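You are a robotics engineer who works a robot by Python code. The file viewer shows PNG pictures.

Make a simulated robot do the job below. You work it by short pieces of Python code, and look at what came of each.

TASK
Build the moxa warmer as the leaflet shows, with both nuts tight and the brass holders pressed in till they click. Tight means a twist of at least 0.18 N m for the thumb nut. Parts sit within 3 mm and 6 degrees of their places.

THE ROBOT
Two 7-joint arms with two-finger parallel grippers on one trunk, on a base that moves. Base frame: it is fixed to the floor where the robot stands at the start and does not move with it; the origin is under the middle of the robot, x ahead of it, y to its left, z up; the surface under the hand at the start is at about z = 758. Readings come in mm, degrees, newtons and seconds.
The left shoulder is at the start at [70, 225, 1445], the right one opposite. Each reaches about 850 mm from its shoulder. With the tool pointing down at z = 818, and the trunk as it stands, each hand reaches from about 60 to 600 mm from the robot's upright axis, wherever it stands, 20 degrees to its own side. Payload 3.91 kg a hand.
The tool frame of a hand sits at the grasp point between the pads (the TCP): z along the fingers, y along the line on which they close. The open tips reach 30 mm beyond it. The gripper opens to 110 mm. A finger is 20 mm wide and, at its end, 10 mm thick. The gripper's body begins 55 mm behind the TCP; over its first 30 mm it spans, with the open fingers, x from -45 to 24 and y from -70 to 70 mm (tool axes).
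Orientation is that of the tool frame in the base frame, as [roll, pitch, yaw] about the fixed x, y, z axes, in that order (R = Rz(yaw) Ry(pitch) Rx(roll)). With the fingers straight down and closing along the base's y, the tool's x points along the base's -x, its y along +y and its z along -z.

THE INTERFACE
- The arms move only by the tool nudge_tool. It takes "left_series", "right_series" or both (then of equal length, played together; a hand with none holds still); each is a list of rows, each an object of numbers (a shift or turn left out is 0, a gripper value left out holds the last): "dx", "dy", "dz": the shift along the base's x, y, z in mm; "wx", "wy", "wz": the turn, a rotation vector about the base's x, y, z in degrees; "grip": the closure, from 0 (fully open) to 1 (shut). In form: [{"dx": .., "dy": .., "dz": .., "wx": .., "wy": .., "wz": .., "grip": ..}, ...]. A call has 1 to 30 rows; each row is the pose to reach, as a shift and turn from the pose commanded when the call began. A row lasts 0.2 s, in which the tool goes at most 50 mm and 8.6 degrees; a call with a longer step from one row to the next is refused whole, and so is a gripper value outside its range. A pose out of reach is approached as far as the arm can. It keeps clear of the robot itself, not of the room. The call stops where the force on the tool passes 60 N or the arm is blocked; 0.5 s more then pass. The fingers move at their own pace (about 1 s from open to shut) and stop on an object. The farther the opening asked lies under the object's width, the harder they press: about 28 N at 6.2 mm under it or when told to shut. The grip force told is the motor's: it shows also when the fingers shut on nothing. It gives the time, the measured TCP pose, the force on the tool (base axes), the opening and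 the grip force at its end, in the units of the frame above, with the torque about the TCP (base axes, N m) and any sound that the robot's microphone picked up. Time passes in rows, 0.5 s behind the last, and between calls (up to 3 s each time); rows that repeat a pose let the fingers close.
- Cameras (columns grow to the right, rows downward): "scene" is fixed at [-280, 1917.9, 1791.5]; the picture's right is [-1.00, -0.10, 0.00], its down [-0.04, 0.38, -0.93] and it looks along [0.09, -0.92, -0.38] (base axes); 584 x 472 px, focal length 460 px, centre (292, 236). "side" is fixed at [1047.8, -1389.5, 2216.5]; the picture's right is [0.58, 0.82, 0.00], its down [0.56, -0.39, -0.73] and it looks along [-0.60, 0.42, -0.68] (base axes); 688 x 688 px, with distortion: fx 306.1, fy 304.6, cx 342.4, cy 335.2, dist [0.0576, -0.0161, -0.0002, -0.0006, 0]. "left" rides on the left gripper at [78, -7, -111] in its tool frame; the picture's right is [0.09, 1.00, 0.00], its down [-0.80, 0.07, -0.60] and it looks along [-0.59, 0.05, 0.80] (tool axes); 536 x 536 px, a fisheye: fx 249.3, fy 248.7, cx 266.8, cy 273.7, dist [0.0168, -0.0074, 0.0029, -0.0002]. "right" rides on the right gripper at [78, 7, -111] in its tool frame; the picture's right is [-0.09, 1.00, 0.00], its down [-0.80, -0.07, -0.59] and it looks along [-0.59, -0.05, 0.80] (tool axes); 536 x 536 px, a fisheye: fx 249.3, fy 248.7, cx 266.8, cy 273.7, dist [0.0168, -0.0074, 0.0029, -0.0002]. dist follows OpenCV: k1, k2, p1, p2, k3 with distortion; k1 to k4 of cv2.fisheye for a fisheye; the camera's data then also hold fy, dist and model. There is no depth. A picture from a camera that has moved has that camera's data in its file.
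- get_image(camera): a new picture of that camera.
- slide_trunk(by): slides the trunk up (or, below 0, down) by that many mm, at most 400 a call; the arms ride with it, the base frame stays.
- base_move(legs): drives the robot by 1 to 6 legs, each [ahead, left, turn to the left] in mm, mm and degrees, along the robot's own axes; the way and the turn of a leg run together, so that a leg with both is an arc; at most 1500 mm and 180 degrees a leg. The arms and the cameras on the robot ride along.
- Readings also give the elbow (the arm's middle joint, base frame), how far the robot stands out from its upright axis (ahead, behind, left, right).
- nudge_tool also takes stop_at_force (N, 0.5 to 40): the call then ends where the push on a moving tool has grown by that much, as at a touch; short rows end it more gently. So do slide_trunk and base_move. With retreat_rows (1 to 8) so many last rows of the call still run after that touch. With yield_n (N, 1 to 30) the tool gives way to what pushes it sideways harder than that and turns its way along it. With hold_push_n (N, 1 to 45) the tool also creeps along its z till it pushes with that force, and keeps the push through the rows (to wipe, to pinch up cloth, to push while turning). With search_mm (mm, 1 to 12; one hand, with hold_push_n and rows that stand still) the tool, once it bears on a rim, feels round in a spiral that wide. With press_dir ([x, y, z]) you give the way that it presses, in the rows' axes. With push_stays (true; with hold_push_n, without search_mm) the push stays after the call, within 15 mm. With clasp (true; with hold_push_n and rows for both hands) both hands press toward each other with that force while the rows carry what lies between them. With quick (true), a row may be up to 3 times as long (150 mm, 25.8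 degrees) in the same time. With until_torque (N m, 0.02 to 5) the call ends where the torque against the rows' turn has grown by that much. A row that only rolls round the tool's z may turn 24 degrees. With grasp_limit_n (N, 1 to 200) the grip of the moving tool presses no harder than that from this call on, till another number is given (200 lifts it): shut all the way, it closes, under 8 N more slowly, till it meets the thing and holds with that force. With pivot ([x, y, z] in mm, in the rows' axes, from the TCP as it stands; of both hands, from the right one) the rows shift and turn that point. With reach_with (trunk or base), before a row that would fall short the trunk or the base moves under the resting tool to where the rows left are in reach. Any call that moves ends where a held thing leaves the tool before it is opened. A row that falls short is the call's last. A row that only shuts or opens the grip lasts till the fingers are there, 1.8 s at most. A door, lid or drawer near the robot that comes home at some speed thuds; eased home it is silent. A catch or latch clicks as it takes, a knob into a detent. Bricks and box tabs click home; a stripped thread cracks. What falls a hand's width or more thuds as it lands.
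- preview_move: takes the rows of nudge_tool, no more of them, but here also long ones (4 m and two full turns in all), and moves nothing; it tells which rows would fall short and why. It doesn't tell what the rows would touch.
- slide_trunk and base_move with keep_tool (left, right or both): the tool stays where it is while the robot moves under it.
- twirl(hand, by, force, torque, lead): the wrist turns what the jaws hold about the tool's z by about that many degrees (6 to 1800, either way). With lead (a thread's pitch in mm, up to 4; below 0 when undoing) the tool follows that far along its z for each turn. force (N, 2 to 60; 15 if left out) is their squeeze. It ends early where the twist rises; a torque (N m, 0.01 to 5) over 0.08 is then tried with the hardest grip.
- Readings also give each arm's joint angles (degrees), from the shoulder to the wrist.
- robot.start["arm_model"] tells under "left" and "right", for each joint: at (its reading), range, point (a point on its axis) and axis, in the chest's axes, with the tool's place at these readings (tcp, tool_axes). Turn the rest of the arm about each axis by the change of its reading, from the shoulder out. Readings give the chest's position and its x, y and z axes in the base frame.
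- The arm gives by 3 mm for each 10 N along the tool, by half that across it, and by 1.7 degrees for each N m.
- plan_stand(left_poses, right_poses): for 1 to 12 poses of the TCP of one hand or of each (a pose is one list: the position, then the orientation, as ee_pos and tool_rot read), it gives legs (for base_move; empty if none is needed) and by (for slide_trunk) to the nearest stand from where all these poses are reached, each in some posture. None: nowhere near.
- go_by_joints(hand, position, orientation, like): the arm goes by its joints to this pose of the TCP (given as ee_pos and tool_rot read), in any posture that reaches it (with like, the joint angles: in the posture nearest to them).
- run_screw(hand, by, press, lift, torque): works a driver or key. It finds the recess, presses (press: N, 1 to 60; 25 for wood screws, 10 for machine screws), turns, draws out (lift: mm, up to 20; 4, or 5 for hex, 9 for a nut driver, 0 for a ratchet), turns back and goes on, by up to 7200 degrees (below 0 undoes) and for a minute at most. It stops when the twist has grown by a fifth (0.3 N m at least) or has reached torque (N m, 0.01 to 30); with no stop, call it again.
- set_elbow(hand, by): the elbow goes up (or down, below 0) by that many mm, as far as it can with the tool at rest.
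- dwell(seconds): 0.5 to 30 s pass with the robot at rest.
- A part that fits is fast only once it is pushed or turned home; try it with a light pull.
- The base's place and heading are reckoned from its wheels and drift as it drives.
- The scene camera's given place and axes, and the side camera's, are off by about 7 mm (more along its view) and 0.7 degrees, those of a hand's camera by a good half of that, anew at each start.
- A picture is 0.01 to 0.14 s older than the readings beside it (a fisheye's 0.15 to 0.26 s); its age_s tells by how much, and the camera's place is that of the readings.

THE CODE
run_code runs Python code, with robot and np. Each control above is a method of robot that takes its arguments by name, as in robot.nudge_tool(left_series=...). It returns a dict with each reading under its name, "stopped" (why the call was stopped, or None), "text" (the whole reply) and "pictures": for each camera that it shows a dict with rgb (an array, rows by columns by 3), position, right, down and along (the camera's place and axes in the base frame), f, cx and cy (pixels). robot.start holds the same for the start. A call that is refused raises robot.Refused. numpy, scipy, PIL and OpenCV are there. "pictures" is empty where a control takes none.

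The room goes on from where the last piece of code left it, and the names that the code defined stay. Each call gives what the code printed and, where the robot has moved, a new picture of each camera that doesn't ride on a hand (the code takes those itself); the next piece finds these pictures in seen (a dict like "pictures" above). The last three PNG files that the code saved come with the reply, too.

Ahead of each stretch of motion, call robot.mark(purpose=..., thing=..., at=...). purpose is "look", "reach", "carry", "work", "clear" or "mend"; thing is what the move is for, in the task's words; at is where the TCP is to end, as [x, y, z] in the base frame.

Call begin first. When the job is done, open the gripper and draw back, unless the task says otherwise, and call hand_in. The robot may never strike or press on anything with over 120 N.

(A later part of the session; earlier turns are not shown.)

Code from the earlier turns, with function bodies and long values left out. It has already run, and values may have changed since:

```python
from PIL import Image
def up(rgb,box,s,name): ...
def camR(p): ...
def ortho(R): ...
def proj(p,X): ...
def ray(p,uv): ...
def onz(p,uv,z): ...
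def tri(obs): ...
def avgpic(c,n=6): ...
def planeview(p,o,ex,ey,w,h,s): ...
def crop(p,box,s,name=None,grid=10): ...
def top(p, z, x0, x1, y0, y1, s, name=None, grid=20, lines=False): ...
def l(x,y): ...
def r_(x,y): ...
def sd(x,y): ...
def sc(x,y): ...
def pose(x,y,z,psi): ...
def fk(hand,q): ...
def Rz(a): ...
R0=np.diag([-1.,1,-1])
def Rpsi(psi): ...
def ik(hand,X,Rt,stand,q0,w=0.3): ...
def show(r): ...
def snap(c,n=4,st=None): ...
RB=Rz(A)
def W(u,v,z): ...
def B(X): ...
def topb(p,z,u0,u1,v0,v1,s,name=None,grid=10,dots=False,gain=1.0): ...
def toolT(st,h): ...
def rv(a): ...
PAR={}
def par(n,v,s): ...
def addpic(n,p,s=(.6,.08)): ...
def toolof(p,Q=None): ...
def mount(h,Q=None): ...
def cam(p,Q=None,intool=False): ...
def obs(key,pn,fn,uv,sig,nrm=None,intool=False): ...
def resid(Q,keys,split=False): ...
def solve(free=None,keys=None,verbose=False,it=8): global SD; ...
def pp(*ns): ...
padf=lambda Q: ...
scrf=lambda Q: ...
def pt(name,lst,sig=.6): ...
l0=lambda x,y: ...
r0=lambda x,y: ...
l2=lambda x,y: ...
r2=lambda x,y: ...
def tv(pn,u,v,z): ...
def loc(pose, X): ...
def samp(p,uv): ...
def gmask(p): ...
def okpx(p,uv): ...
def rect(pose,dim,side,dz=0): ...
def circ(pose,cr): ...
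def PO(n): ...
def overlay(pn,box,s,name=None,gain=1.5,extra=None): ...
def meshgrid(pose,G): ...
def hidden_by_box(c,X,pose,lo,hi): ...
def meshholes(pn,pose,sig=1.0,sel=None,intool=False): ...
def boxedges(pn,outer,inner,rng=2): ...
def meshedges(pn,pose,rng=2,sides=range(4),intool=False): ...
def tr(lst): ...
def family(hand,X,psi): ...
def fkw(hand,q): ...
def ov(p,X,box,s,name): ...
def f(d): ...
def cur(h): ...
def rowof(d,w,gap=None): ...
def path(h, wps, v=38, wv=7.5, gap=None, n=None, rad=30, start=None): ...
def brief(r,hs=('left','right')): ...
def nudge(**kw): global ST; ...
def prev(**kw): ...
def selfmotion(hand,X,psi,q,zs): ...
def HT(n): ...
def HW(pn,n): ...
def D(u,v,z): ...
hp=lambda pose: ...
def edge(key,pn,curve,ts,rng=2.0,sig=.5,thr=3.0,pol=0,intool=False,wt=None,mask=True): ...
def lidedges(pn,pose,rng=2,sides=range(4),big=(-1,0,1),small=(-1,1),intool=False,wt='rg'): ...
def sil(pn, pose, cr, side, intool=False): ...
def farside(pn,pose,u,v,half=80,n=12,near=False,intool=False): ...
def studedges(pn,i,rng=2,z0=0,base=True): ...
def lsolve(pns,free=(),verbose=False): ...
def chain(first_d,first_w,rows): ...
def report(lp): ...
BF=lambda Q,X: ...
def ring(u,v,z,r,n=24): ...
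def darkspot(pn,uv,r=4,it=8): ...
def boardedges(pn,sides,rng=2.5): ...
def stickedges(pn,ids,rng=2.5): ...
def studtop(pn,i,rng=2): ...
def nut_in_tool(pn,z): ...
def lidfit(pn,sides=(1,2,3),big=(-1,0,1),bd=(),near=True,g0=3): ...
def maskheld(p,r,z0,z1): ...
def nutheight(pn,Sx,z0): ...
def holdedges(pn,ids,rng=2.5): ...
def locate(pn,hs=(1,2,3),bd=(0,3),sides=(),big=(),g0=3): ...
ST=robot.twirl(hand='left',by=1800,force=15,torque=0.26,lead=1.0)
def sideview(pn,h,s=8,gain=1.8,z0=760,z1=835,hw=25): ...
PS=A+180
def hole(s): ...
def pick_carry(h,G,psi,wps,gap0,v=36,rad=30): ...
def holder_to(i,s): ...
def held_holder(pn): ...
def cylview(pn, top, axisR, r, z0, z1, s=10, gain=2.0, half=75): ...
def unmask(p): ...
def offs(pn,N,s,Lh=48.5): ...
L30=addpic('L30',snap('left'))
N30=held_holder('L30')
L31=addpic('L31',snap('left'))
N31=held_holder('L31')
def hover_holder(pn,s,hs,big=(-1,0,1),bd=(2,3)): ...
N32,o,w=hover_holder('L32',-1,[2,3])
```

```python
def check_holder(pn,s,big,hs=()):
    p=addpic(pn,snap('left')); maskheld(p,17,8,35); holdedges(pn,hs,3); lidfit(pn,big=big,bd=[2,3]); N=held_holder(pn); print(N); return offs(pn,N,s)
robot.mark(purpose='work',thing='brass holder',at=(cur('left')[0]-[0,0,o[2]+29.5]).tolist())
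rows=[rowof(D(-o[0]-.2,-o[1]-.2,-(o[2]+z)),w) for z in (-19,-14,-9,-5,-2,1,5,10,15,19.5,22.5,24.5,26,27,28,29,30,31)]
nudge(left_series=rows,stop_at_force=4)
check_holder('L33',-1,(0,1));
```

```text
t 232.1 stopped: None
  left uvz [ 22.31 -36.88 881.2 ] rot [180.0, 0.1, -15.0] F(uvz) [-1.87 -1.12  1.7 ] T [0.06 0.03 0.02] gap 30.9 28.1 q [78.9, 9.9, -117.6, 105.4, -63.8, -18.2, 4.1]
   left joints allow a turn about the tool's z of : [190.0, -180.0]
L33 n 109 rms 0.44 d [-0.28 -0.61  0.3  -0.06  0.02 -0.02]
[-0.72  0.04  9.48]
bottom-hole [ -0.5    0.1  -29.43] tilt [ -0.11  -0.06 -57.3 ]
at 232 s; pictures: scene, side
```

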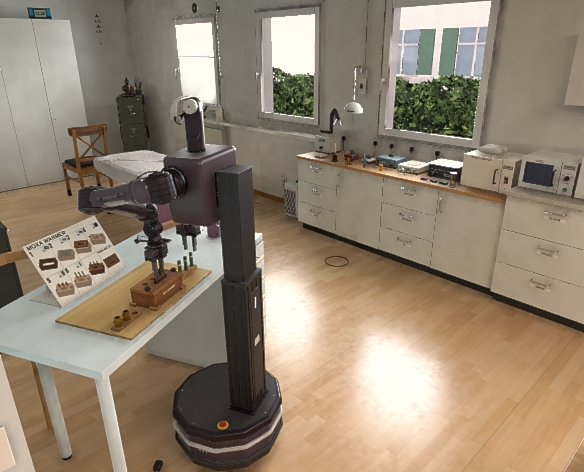

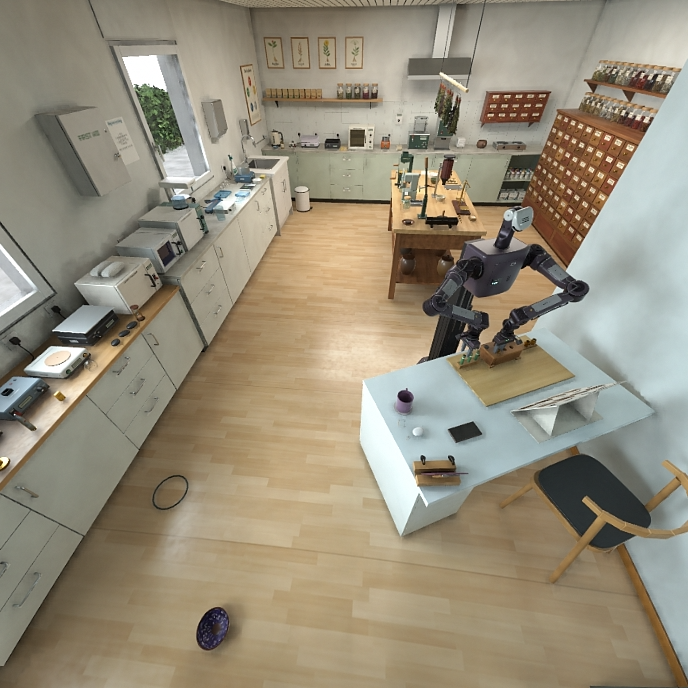

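```python
nudge(left_series=[rowof((0,0,0),(0,0,0))]*5,hold_push_n=25); print(ST['text'][-100:])
check_holder('L34',-1,(0,1));
```

```text
t 233.3 stopped: None
  left uvz [ 22.24 -37.01 881.1 ] rot [-179.9, 0.0, -15.0] F(uvz) [-3.57  3.29 25.1 ] T [0.18 0.06 0.07] gap 30.9 28.3 q [78.8, 9.7, -117.5, 104.9, -64.0, -18.0, 3.9]
   left_mean force : [-1.93, 3.05, 20.65]
   right_mean force : [0.07, -0.03, 0.01]
   left joints allow a turn about the tool's z of : [190.0, -180.0]
   heard : snap
chest axes: [[0.965, -0.2623, -0.0013], [0.2623, 0.965, 0.0007], [0.0011, -0.0011, 1.0]]
heard: snap
L34 n 111 rms 0.48 d [-0.19 -0.55  0.21  0.03  0.02  0.02]
[-0.71 -0.06  9.45]
bottom-hole [ -0.42   0.35 -29.6 ] tilt [ -0.03   0.13 -57.3 ]
at 233 s; pictures: scene, side
```

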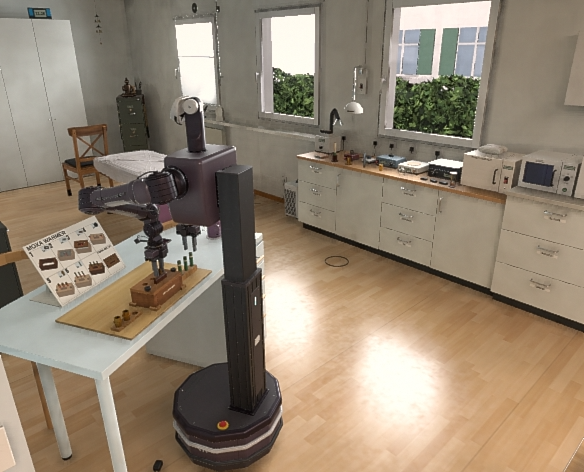

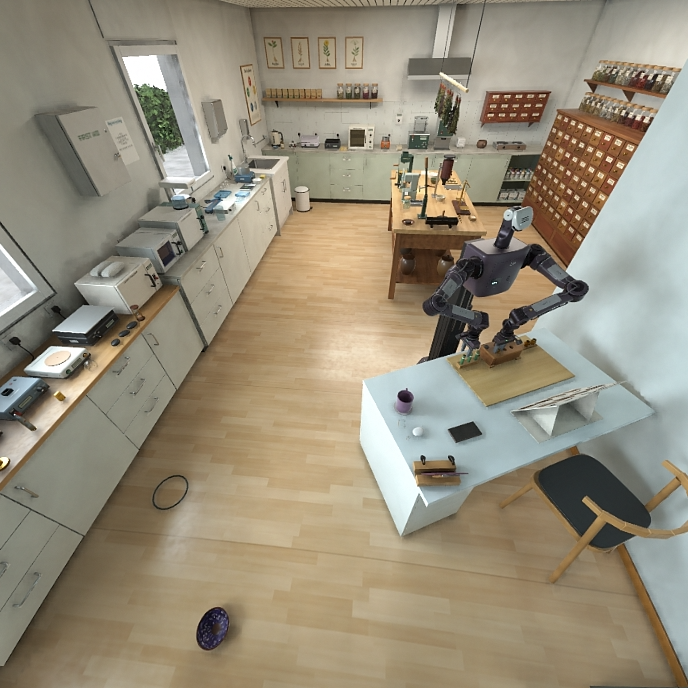

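```python
nudge(left_series=[rowof(D(-.3*z/8.3,0,z),(0,0,0)) for z in(1.5,3,4.5,5.7,6.7,7.5,8.0,8.3)])
if 'heard' not in ST:
    f0=ST['left_wrist_force'][2]
    nudge(left_series=[rowof(D(0,0,z),(0,0,0)) for z in(.5,1,1.4,1.7,1.7,1.7)])
check_holder('L35',-1,(0,1));
```

```text
t 235.0 stopped: None
  left uvz [ 22.33 -36.98 881.2 ] rot [-179.9, 0.1, -15.0] F(uvz) [-2.39 -0.74  1.4 ] T [0.06 0.01 0.05] gap 30.9 28.1 q [78.8, 9.8, -117.5, 105.3, -64.0, -18.2, 4.2]
   left joints allow a turn about the tool's z of : [190.0, -180.0]
t 236.3 stopped: None
  left uvz [ 23.23 -38.4  884.5 ] rot [179.9, 0.1, -15.0] F(uvz) [-0.36 -0.2  -0.6 ] T [ 0.01 -0.01 -0.02] gap 30.9 28.3 q [79.0, 10.0, -117.3, 105.7, -64.1, -18.2, 4.3]
   left_mean force : [-0.15, -0.1, -0.63]
   right_mean force : [0.1, 0.21, -0.46]
   left joints allow a turn about the tool's z of : [190.0, -170.0]
   heard : pop
L35 n 111 rms 0.46 d [-0.46  0.71 -1.04  0.1   0.01 -0.05]
[-0.71 -0.06  9.44]
bottom-hole [ -0.1   -0.02 -27.44] tilt [ -0.13  -0.01 -57.3 ]
at 236 s; pictures: scene, side
```

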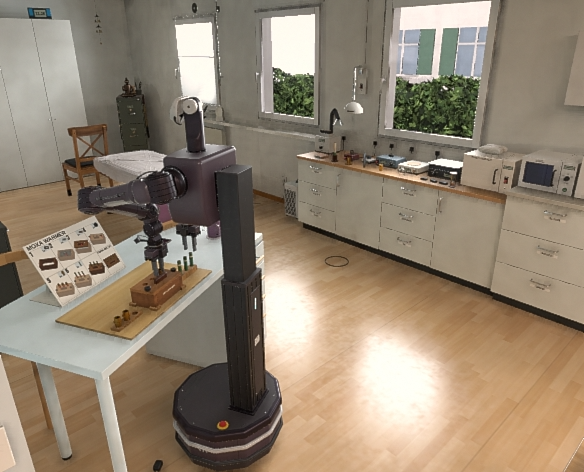

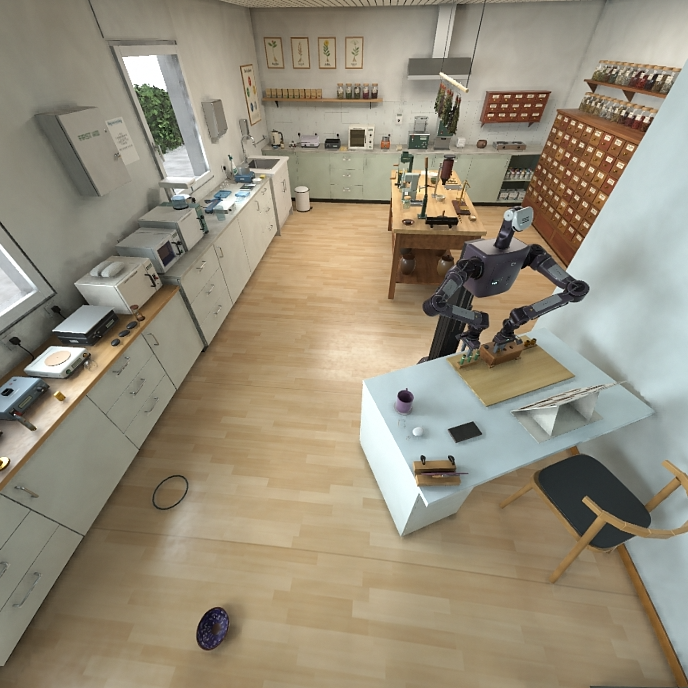

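```python
robot.mark(purpose='mend',thing='brass holder',at=(cur('left')[0]+[0,0,50]).tolist())
nudge(left_series=[rowof(D(0,0,z),(0,0,0)) for z in(4,12,22,32,42,48,51)])
N36,o,w=hover_holder('L36',-1,[2,3])
def insert(o,w,bias=(-.3,0)):
    zs=[z for z in (-19,-14,-9,-5,-2,1,5,10,15,20,24,26.5,28,29) if z>-o[2]+1]
    nudge(left_series=[rowof(D(-o[0]+bias[0],-o[1]+bias[1],-(o[2]+z)),w) for z in zs],stop_at_force=6)
if abs(o[0])<2 and abs(o[1])<2:
    robot.mark(purpose='work',thing='brass holder',at=(cur('left')[0]-[0,0,o[2]+29.5]).tolist())
    insert(o,w)
    if ST['left_ee_pos'][2]<888:
        nudge(left_series=[rowof((0,0,0),(0,0,0))]*7,hold_push_n=35)
    check_holder('L37',-1,(0,1))
```

```text
t 238.0 stopped: None
  left uvz [ 21.35 -37.97 933.3 ] rot [180.0, 0.1, -15.0] F(uvz) [-0.41 -0.01 -0.5 ] T [-0.03 -0.02  0.  ] gap 30.9 27.7 q [83.8, 11.5, -112.3, 112.0, -70.0, -14.4, 9.4]
   left joints allow a turn about the tool's z of : [200.0, -160.0]
L36 n 214 rms 0.36 d [ 0.99 -0.99 -1.45  0.07 -0.03 -0.07]
[-0.74 -0.06  9.47]
bottom-hole [-0.12 -0.77 20.92] tilt [ -0.09   0.07 -57.3 ]
[-0.03 -0.83 20.92] [-0.09 -0.07  0.  ]
t 241.0 stopped: None
  left uvz [ 21.71 -35.8  885.2 ] rot [179.7, 0.0, -15.0] F(uvz) [-0.3  -2.36  0.3 ] T [-0.08 -0.01  0.01] gap 30.9 27.9 q [78.6, 10.6, -116.7, 106.0, -64.6, -18.6, 4.1]
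   left joints allow a turn about the tool's z of : [190.0, -170.0]
t 242.6 stopped: None
  left uvz [ 22.33 -36.57 881.8 ] rot [179.9, 0.1, -15.0] F(uvz) [-2.59  3.86 32.5 ] T [0.18 0.07 0.1 ] gap 31.0 27.7 q [78.1, 10.1, -116.8, 104.8, -64.6, -18.5, 3.5]
   left_mean force : [-1.15, 1.87, 26.82]
   right_mean force : [0.03, 0.27, 0.3]
   left joints allow a turn about the tool's z of : [190.0, -180.0]
   heard : snap
L37 n 103 rms 0.44 d [-0.47 -0.71 -0.51  0.16 -0.02 -0.  ]
[-0.61 -0.04  9.41]
bottom-hole [ -0.54   0.47 -29.57] tilt [ -0.12   0.06 -57.3 ]
at 243 s; pictures: scene, side
```

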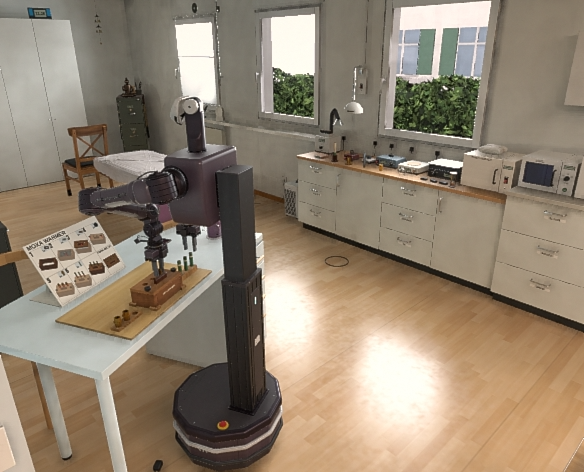

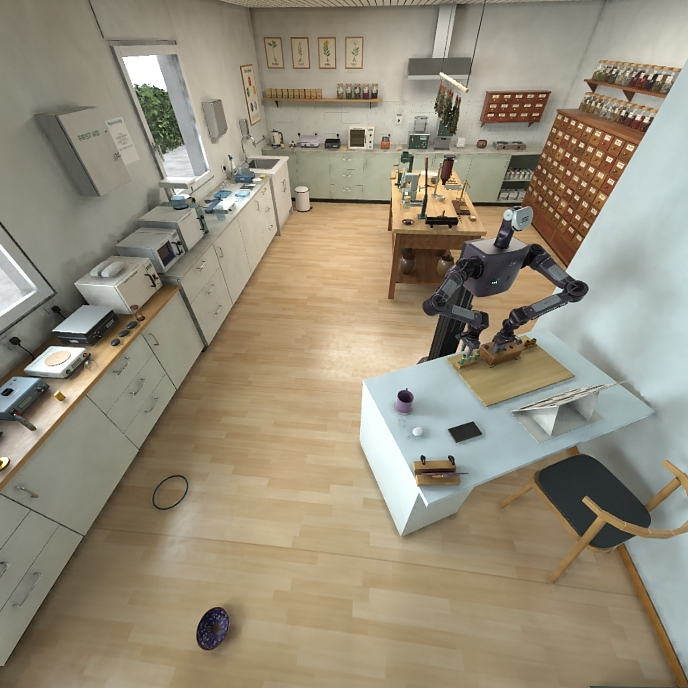

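```python
nudge(left_series=[rowof(D(-.2*z/9.5,0,z),(0,0,0)) for z in(1.8,3.6,5.4,7,8.2,9,9.5,9.5,9.5)])
for i in range(12):
    if 'heard' in ST or ST['left_mean force'][2]<-1.8: break
    ST=robot.nudge_tool(left_series=[rowof((0,0,.35),(0,0,0))]*3)
    print(i,np.array(ST['left_mean force'])@RB,ST['left_wrist_force'],ST['left_wrist_torque'],ST['left_ee_pos'],ST.get('heard'))
check_holder('L38',-1,(0,1));
```

```text
t 244.5 stopped: None
  left uvz [ 22.42 -36.54 881.9 ] rot [179.8, 0.2, -15.0] F(uvz) [-1.29 -1.38  4.7 ] T [0.07 0.02 0.01] gap 30.9 27.7 q [78.2, 10.3, -116.8, 105.3, -64.6, -18.8, 3.7]
   left_mean force : [-1.45, -1.9, 5.97]
   right_mean force : [0.18, 0.05, 0.22]
   left joints allow a turn about the tool's z of : [190.0, -180.0]
   heard : pop
L38 n 106 rms 0.46 d [-0.49 -0.69 -0.52  0.21 -0.01 -0.  ]
[-0.78  0.04  9.65]
bottom-hole [ -0.76   0.38 -29.72] tilt [ -0.24   0.   -57.3 ]
at 245 s; pictures: scene, side
```

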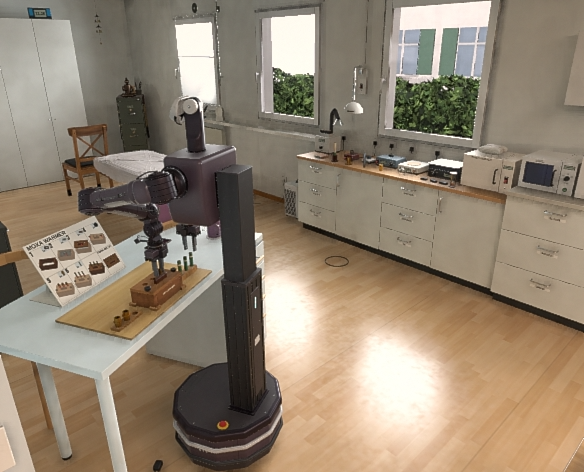

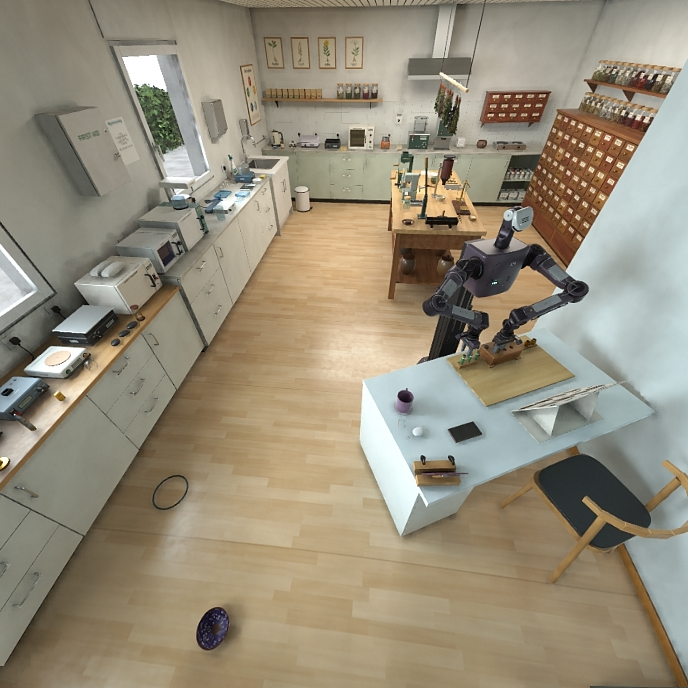

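```python
robot.mark(purpose='mend',thing='brass holder',at=(cur('left')[0]+[0,0,52]).tolist())
nudge(left_series=[rowof(D(.1,-.5,z),(0,0,0)) for z in(4,12,23,34,45,52,55)])
N39,o,w=hover_holder('L39',-1,[2,3])
def ramp(fmax=26,step=.8):
    global ST
    for i in range(20):
        ST=robot.nudge_tool(left_series=[rowof((0,0,-step),(0,0,0))]*2)
        f=np.array(ST['left_wrist_force'])@RB; print(i,ST['time'],f,ST.get('left_mean force'),ST['left_ee_pos'][2],ST.get('heard'))
        if 'heard' in ST or f[2]>fmax: break
if abs(o[0])<2 and abs(o[1])<2:
    robot.mark(purpose='work',thing='brass holder',at=(cur('left')[0]-[0,0,o[2]+29.5]).tolist())
    zs=[z for z in (-19,-14,-9,-5,-2,1,5,10,15,20,24,27,29,30.3,31.3,32.3,33.3) if z>-o[2]+1]
    nudge(left_series=[rowof(D(-o[0]-.3,-o[1]-.2,-(o[2]+z)),w) for z in zs],stop_at_force=6)
    if ST['left_ee_pos'][2]<888 and 'heard' not in ST: ramp()
    check_holder('L40',-1,(0,1))
```

```text
t 246.4 stopped: None
  left uvz [ 21.89 -36.48 933.5 ] rot [179.8, 0.1, -15.0] F(uvz) [-0.34  0.12  0.  ] T [-0.02 -0.01  0.  ] gap 30.9 28.0 q [83.2, 12.1, -111.5, 112.3, -70.8, -14.9, 9.1]
   left joints allow a turn about the tool's z of : [200.0, -160.0]
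L39 n 215 rms 0.41 d [-0.11 -0.95  1.04  0.22 -0.   -0.05]
[-0.93  0.06  9.83]
bottom-hole [-0.91  0.28 23.26] tilt [ -0.15   0.01 -57.3 ]
[-0.76  0.27 23.25] [-0.05 -0.14  0.  ]
t 250.0 stopped: stopped in row 16 (left hand): the force on the tool changed by as much as was asked; the commanded pose now lies on the row's line, as far along as the tool got
  left uvz [ 23.53 -36.04 882.2 ] rot [179.8, 0.2, -15.0] F(uvz) [-0.51 -0.03 -0.3 ] T [ 0.01 -0.02  0.02] gap 30.9 28.2 q [77.6, 10.7, -116.1, 105.2, -65.1, -19.1, 3.3]
   left joints allow a turn about the tool's z of : [190.0, -180.0]
   stopped in row 16 (left hand) : the force on the tool changed by as much as was asked; the commanded pose now lies on the row's line, as far along as the tool got
0 250.5 [-1.61  0.6   0.4 ] None 882.1 None
1 251.0 [-2.13 -0.57  4.3 ] None 882.1 None
2 251.5 [-1.78  0.46  4.3 ] None 882.1 None
3 252.0 [-1.39  2.11  7.8 ] None 882.1 None
4 252.5 [-1.73  1.81 11.2 ] None 882.1 None
5 253.0 [-0.54  1.62 13.1 ] None 882.0 None
6 253.5 [-0.11  2.35 12.9 ] None 882.0 None
7 254.0 [-1.67  3.9  15.5 ] None 882.0 None
8 254.5 [-1.58  3.2  18.7 ] None 882.0 None
9 255.0 [-0.89  3.7  21.6 ] None 882.0 None
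10 255.5 [-0.86  5.15 23.2 ] None 882.0 None
11 256.0 [-2.29  5.08 26.5 ] None 882.0 None
L40 n 115 rms 0.45 d [-1.31 -0.93 -0.69  0.19  0.01  0.07]
[-0.84  0.05  9.71]
bottom-hole [ -0.3    0.28 -29.86] tilt [ -0.06   0.08 -57.3 ]
at 256 s; pictures: scene, side
```

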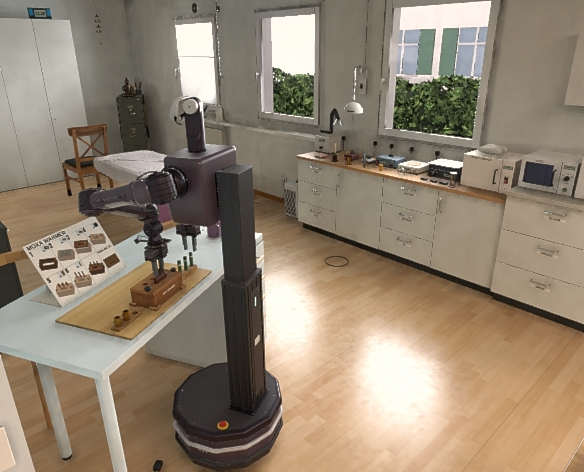

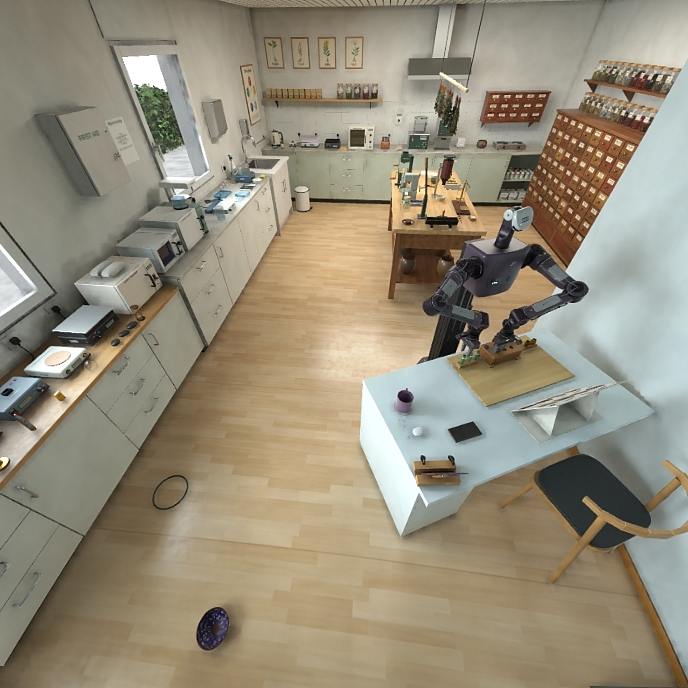

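```python
def held_holder(pn,z=10.5,sz=3):
    n='ht_'+pn; par(n,[0,0,z],[3,3,sz]); TF=lambda Q,X:np.asarray(X,float)*[1,-1,1]
    for g in(3,2,1.5):
        edge('held',pn,circ(TF,lambda Q:(Q[n][0],-Q[n][1],Q[n][2],Q['hold'][0])),np.linspace(0,6.28,90),g,.3,pol=-1,intool=True,mask=False); solve([n],[('held',pn)])
    return PAR[n]
for pn in('L22','L23','L24','L27','L32','L39','L40'): print(pn,held_holder(pn,9,10))
robot.mark(purpose='mend',thing='brass holder',at=(hole(-1)+[0,0,34.5]).tolist())
rows=[rowof(D(0,-.3*z/8,z),(0,0,0)) for z in(2.5,5,7,8)]+[rowof(D(0,-.3,8),(0,0,0),37)]+[rowof(D(0,-.3,z),(0,0,0),37) for z in(12,15)]
nudge(left_series=rows)
p=addpic('L41',snap('left')); maskheld(p,18,8,38); lidfit('L41',big=(0,1),bd=[2,3]); print(held_holder('L41',13),B(toolof(p)[0])-B(hole(-1))); overlay('L41',(160,180,340,300),6,'a.png',1.5);
```

```text
L22 [ 0.6  -0.13  8.89]
L23 [ 1.06 -0.11  8.41]
L24 [ 0.31 -0.04  7.94]
L27 [ 0.18 -0.03  8.13]
L32 [ 0.27 -0.06  7.81]
L39 [-0.04 -0.03  8.4 ]
L40 [ 0.19 -0.04  8.06]
t 258.7 stopped: None
  left uvz [ 22.95 -37.75 887.8 ] rot [179.9, 0.1, -15.1] F(uvz) [-0.7 -0.5 -0.5] T [ 0.02 -0.   -0.01] gap 36.9 0.0 q [78.0, 10.6, -115.4, 105.8, -66.2, -18.8, 4.2]
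   left joints allow a turn about the tool's z of : [200.0, -170.0]
   heard : snap
L41 n 115 rms 0.50 d [-0.    0.21 -0.5   0.25 -0.04  0.05]
[ 0.11 -0.19 13.33] [ 1.04  0.2  34.34]
at 259 s; pictures: scene, side, a.png
```

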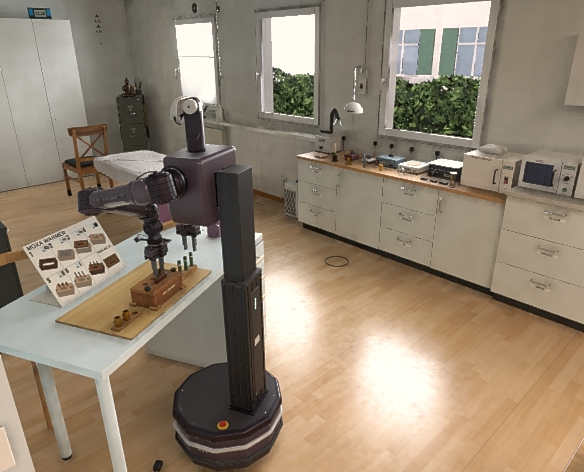

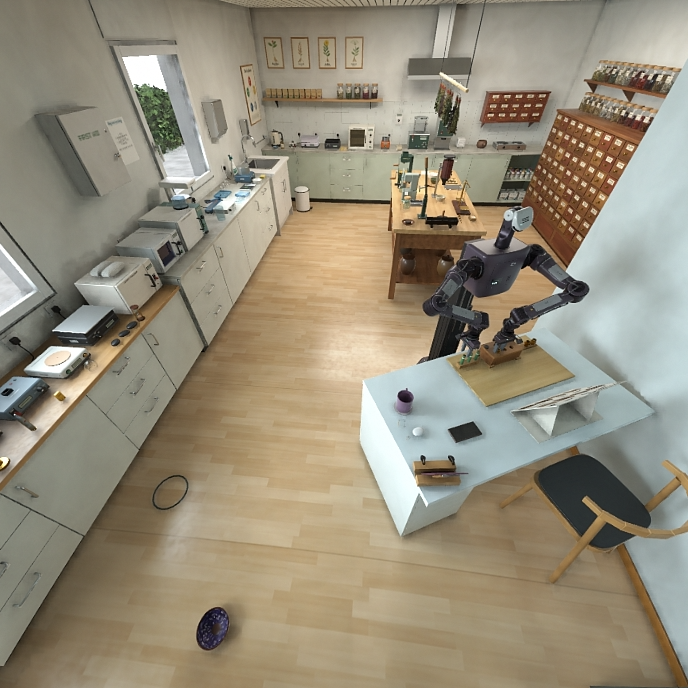

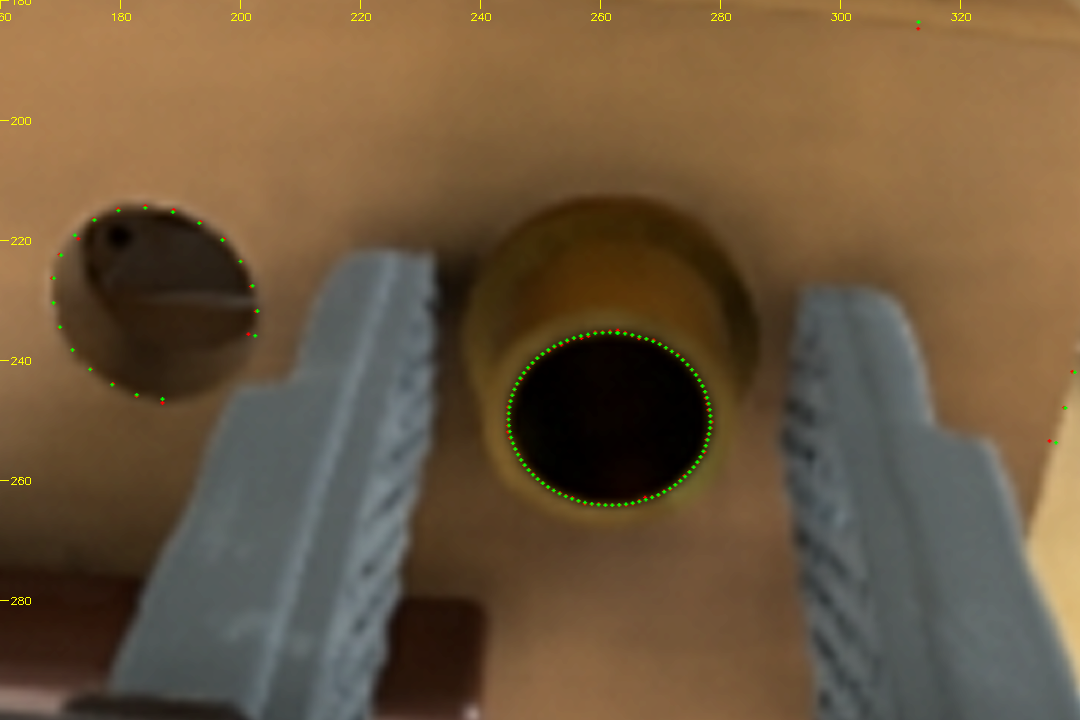

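```python
robot.mark(purpose='work',thing='brass holder',at=(hole(-1)+[0,0,34.5]).tolist())
nudge(left_series=[rowof((0,0,0),(0,0,0),0)]*3)
def pull(step=.5,lim=-2.0,n=6):
    global ST
    for i in range(n):
        if 'heard' in ST and 'pop' in str(ST['heard']): break
        ST=robot.nudge_tool(left_series=[rowof((0,0,step),(0,0,0))]*4)
        print(i,np.array(ST['left_mean force'])@RB,ST['left_wrist_force'],ST['left_ee_pos'],ST.get('heard'))
        if ST['left_mean force'][2]<lim: break
pull()
p=addpic('L42',snap('left')); maskheld(p,18,8,38); lidfit('L42',big=(0,1),bd=[2,3]); print(held_holder('L42',13),B(toolof(p)[0])-B(hole(-1))); overlay('L42',(160,180,340,300),6,'a.png',1.5);
```

```text
t 259.8 stopped: None
  left uvz [ 23.19 -37.48 887.1 ] rot [179.6, 0.0, -15.0] F(uvz) [-0.56  1.3   0.8 ] T [-0.03 -0.02 -0.02] gap 24.1 28.0 q [78.0, 11.0, -115.5, 106.1, -65.7, -19.1, 3.8]
   left_mean force : [0.01, 0.48, 0.32]
   right_mean force : [0.08, -0.01, -0.06]
   left joints allow a turn about the tool's z of : [200.0, -170.0]
0 [ 0.68  1.02 -0.04] [1.0, 0.8, 0.3] [510.7, 119.8, 887.1] None
1 [ 1.07  0.59 -2.65] [1.3, 0.0, -3.3] [508.7, 121.4, 887.3] None
L42 n 117 rms 0.57 d [ 0.99 -1.19 -0.17  0.1   0.   -0.07]
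[ 0.25 -0.17 12.95] [ 0.25  0.41 34.18]
at 262 s; pictures: scene, side, a.png
```

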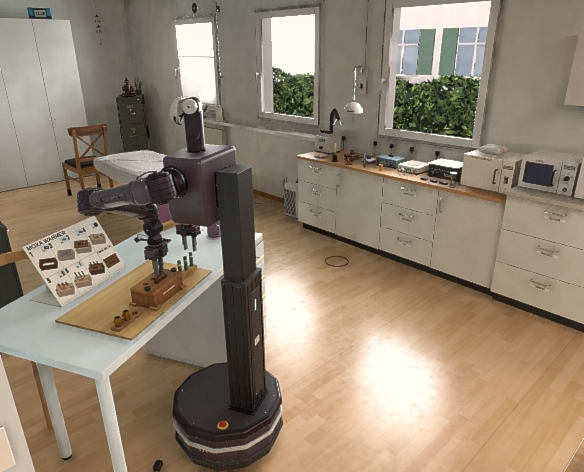

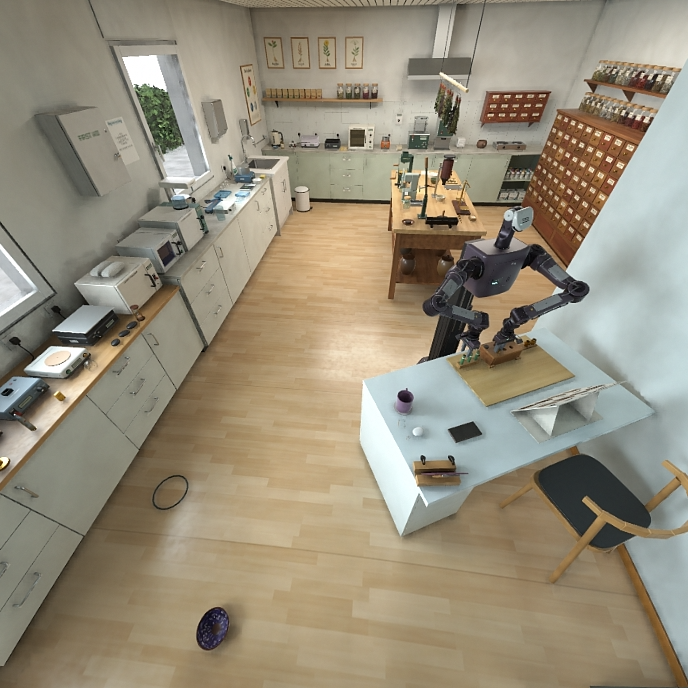

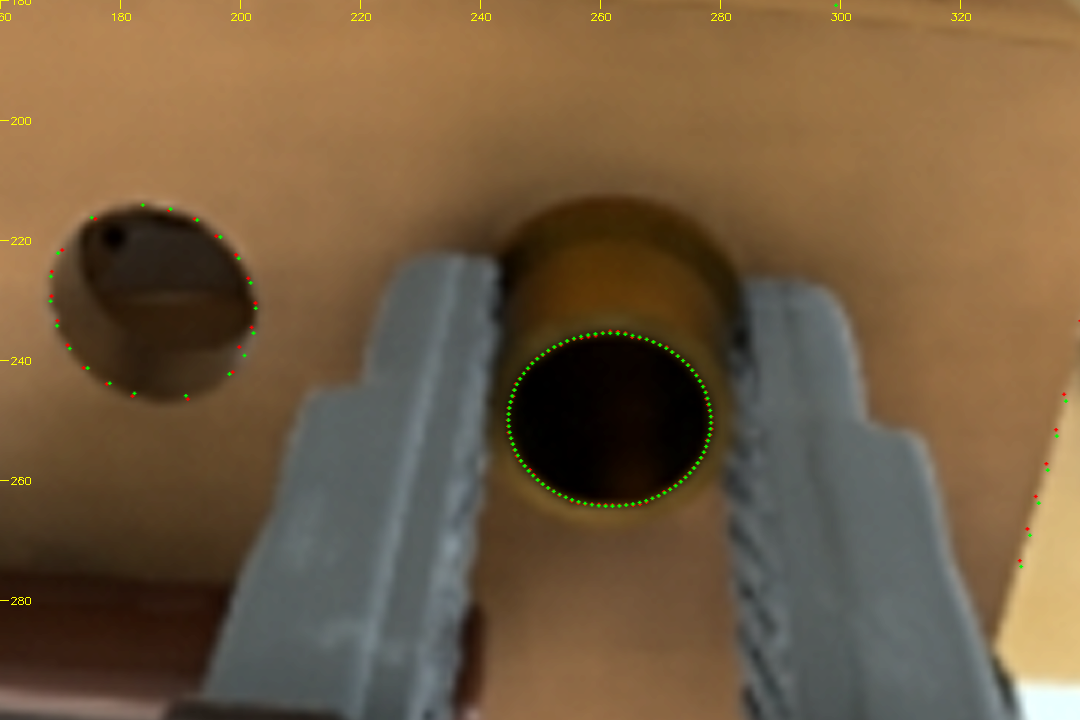

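```python
def to_holder(i,pn,hs,big):
    X0,Rc=cur('left'); Hh=PAR[f'p_h{i}']
    lr=[rowof((0,0,-.8),(0,0,0)),rowof((0,0,-.8),(0,0,0),39)]+path('left',[(X0+[0,0,38],None),(np.r_[Hh[:2],915],PS),(np.r_[Hh[:2],864],None)],rad=18)
    if prev(left_series=lr):
        robot.mark(purpose='reach',thing='brass holder',at=[Hh[0],Hh[1],836.])
        nudge(left_series=lr)
        p=addpic(pn,snap('left')); locate(pn,hs=hs,bd=(3,),sides=(1,),big=big,g0=4); overlay(pn,(0,0,536,340),2.2,'b.png',1.3)
        t,R=toolof(p); print((Hh-t)@R)
to_holder(2,'L43',(2,3),(0,1))
```

```text
preview: every row is in reach
t 265.9 stopped: None
  left uvz [ -4.42 234.03 866.2 ] rot [-179.9, 0.1, -15.1] F(uvz) [ 0.25 -0.55  0.4 ] T [ 0.    0.   -0.01] gap 39.2 0.1 q [76.4, 69.3, -124.2, 121.9, -49.8, -27.2, -45.8]
   left joints allow a turn about the tool's z of : [130.0, -220.0]
L43 n 136 rms 0.19 d [-0.24  1.61 -0.28  0.09  0.03  0.08]
[-0.58  0.71 44.48]
at 266 s; pictures: scene, side, b.png
```

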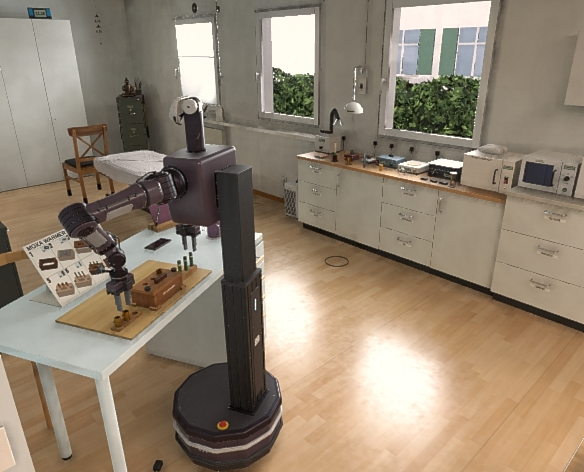

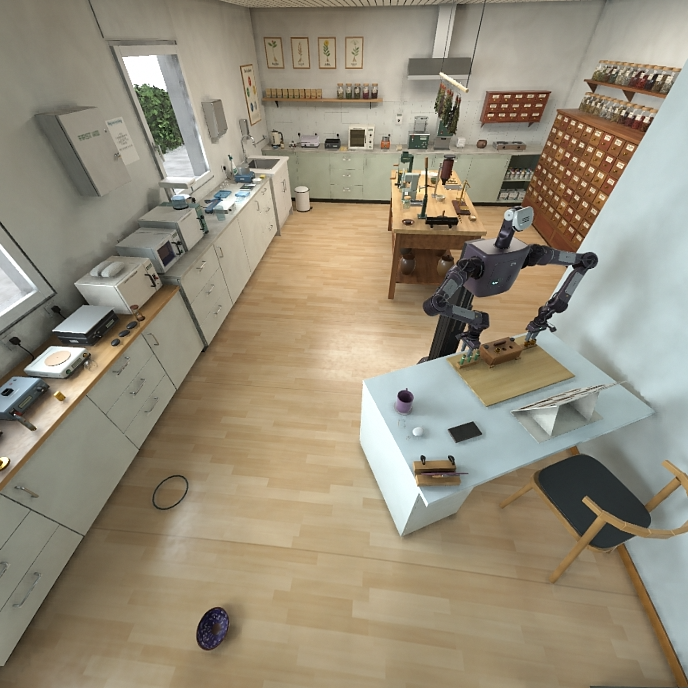

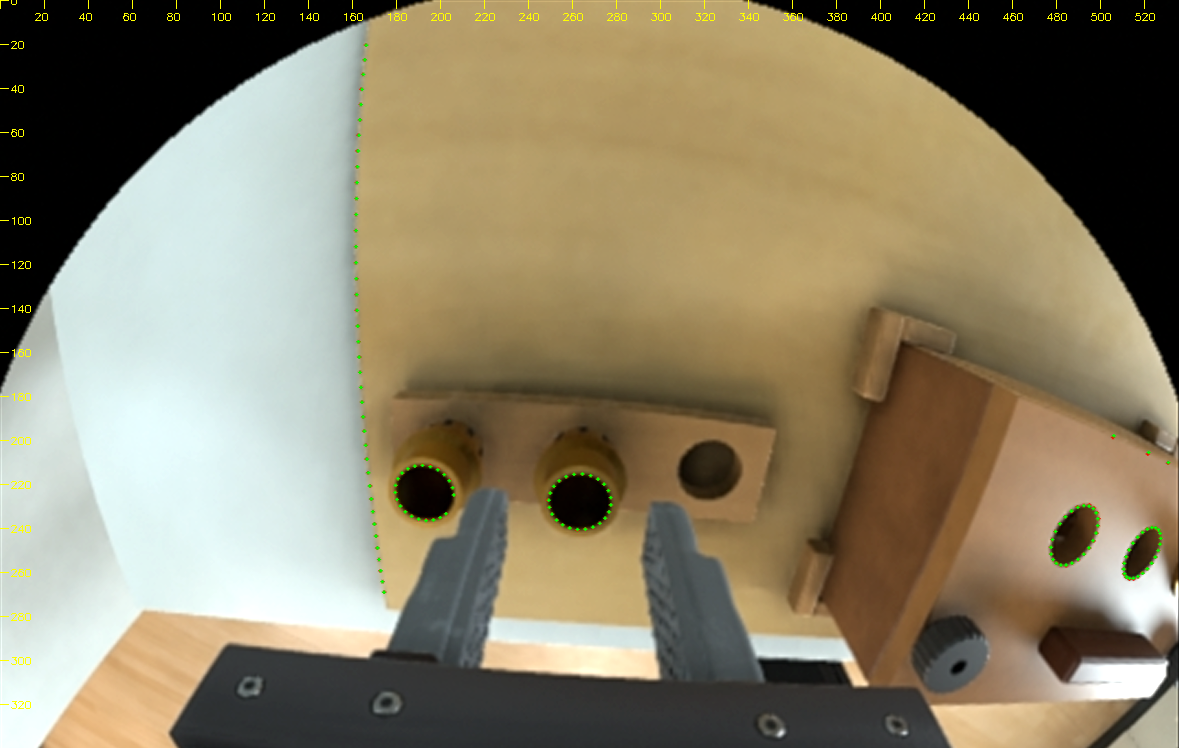

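```python
def holder_to(i,s):
    G=PAR[f'p_h{i}']+[0,0,14.3]; Ho=hole(s)
    rows=pick_carry('left',G,PS,[(G+[0,0,120],None),(Ho+[0,0,103],None),(Ho+[0,0,73],None)],39,rad=26)
    if prev(left_series=rows):
        robot.mark(purpose='carry',thing='brass holder',at=(Ho+[0,0,34]).tolist())
        nudge(left_series=rows); return True
def hover_holder(pn,s,hs,big=(-1,0,1),bd=(2,3)):
    p=addpic(pn,snap('left')); maskheld(p,16.5,11,37); maskheld(p,13,31,66); holdedges(pn,hs,3); lidfit(pn,bd=bd,big=big); holdedges(pn,hs,2); lsolve(pn)
    N=held_holder(pn,13.5,1.5); print(N); o,w=offs(pn,N,s,50); print(o,w)
    t,R=toolof(p); Image.fromarray(np.hstack([cylview('L21',PAR['p_h1'],R0,11.8,-10,60),cylview(pn,t+R@N,R,11.8,-10,60),overlay(pn,(180,160,340,300),5,gain=1.4)])).save('a.png')
    return N,o,w
if holder_to(2,0): N,o,w=hover_holder('L44',0,[3],big=(0,1))
```

```text
preview: every row is in reach
t 270.5 stopped: None
  left uvz [ 21.67  14.19 925.3 ] rot [179.9, -0.3, -15.1] F(uvz) [-0.53 -0.35 -1.2 ] T [-0.    0.01  0.02] gap 24.0 28.1 q [83.2, 21.6, -114.4, 117.8, -68.5, -18.5, 4.3]
   left joints allow a turn about the tool's z of : [190.0, -170.0]
L44 n 172 rms 0.43 d [-0.3  -0.85 -0.42  0.2  -0.01  0.09]
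[-0.02 -0.13 13.03]
bottom-hole [ 0.18 -0.68  8.9 ] tilt [  0.26   0.1  -57.3 ]
[-0.11 -0.79  8.9 ] [-0.03  0.28  0.  ]
at 270 s; pictures: scene, side, a.png
```

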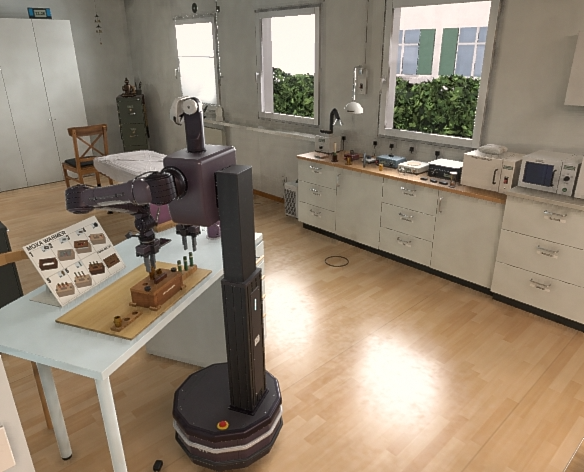

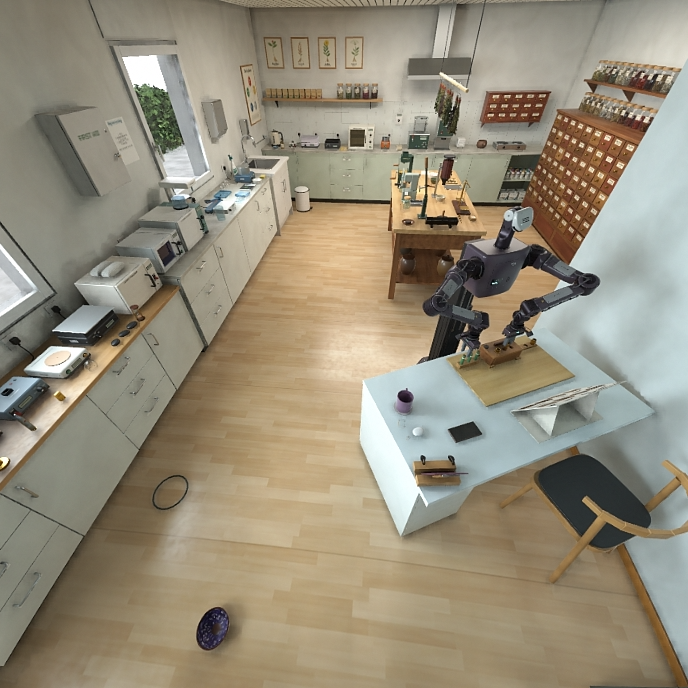

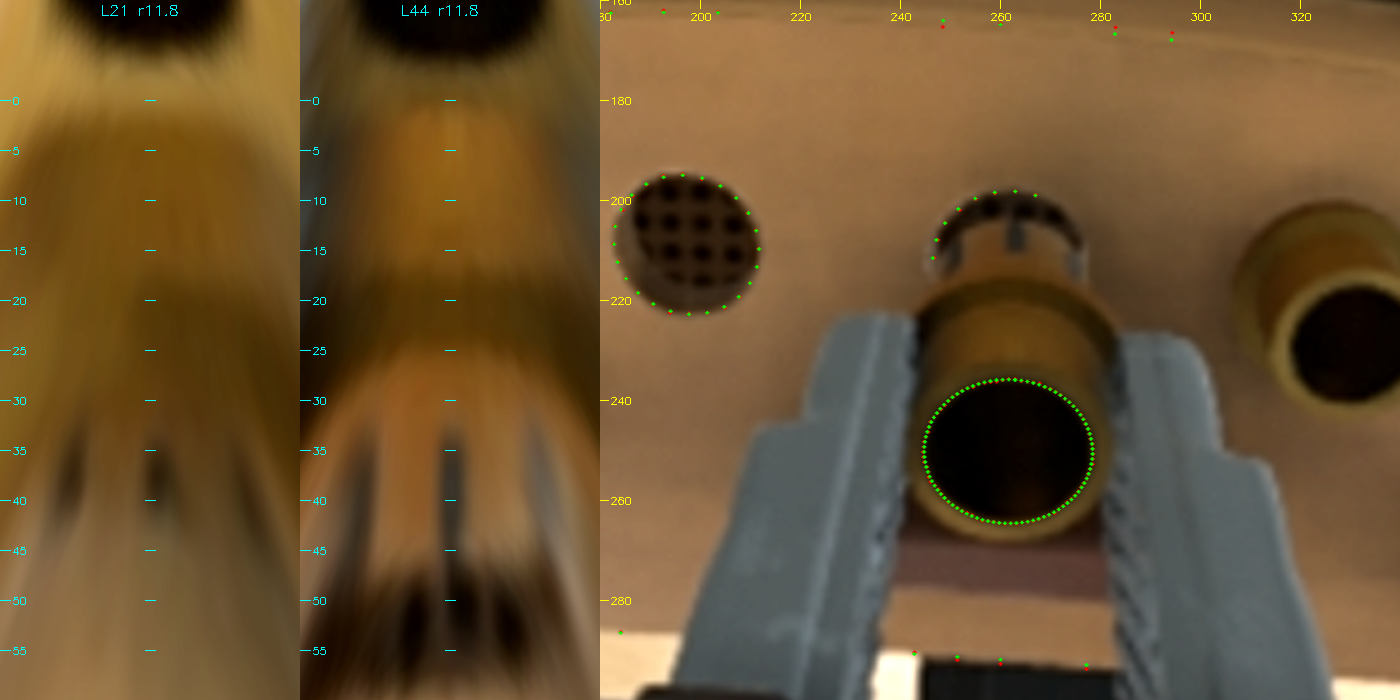

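```python
def insert_press(o,w,s,F=20,bias=(.1,-.1)):
    zs=[z for z in (-14,-9,-5.5,-2.5,0,3,7,12,17,21.5,25,27,28.3) if z>-o[2]+1]
    nudge(left_series=[rowof(D(-o[0]+bias[0],-o[1]+bias[1],-(o[2]+z)),w) for z in zs],stop_at_force=6)
    if ST['left_ee_pos'][2]<893:
        robot.mark(purpose='work',thing='brass holder',at=(hole(s)+[0,0,34]).tolist())
        nudge(left_series=[rowof((0,0,0),(0,0,0))]*6,hold_push_n=F)
def check_holder(pn,s,big):
    p=addpic(pn,snap('left')); maskheld(p,18,8,38); lidfit(pn,big=big,bd=[2,3]); N=held_holder(pn,13); d=B(toolof(p)[0])-B(hole(s)); print(N,d,'rim above lid %.1f'%(d[2]-N[2])); overlay(pn,(120,150,420,320),4,'a.png',1.5)
insert_press(o,w,0); check_holder('L45',0,(1,))
```

```text
t 272.9 stopped: None
  left uvz [ 21.72  14.   889.6 ] rot [179.8, 0.0, -15.0] F(uvz) [ 0.06 -0.61  1.  ] T [ 0.04 -0.03 -0.02] gap 24.0 28.5 q [79.0, 20.8, -117.1, 112.6, -64.3, -21.2, -0.4]
   left joints allow a turn about the tool's z of : [190.0, -180.0]
t 274.2 stopped: None
  left uvz [ 22.17  14.64 884.5 ] rot [179.9, -0.1, -15.1] F(uvz) [-0.15  3.27 18.7 ] T [ 0.12  0.06 -0.01] gap 24.0 27.9 q [78.7, 20.7, -117.3, 112.0, -64.1, -21.3, -0.9]
   left_mean force : [0.89, 3.14, 15.09]
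   right_mean force : [0.1, -0.3, -0.11]
   left joints allow a turn about the tool's z of : [190.0, -180.0]
   heard : snap
L45 n 99 rms 0.49 d [-0.1  -0.28  0.88  0.08  0.03  0.05]
[-0.27 -0.12 11.82] [ 0.46  0.13 32.43] rim above lid 20.6
at 274 s; pictures: scene, side, a.png
```

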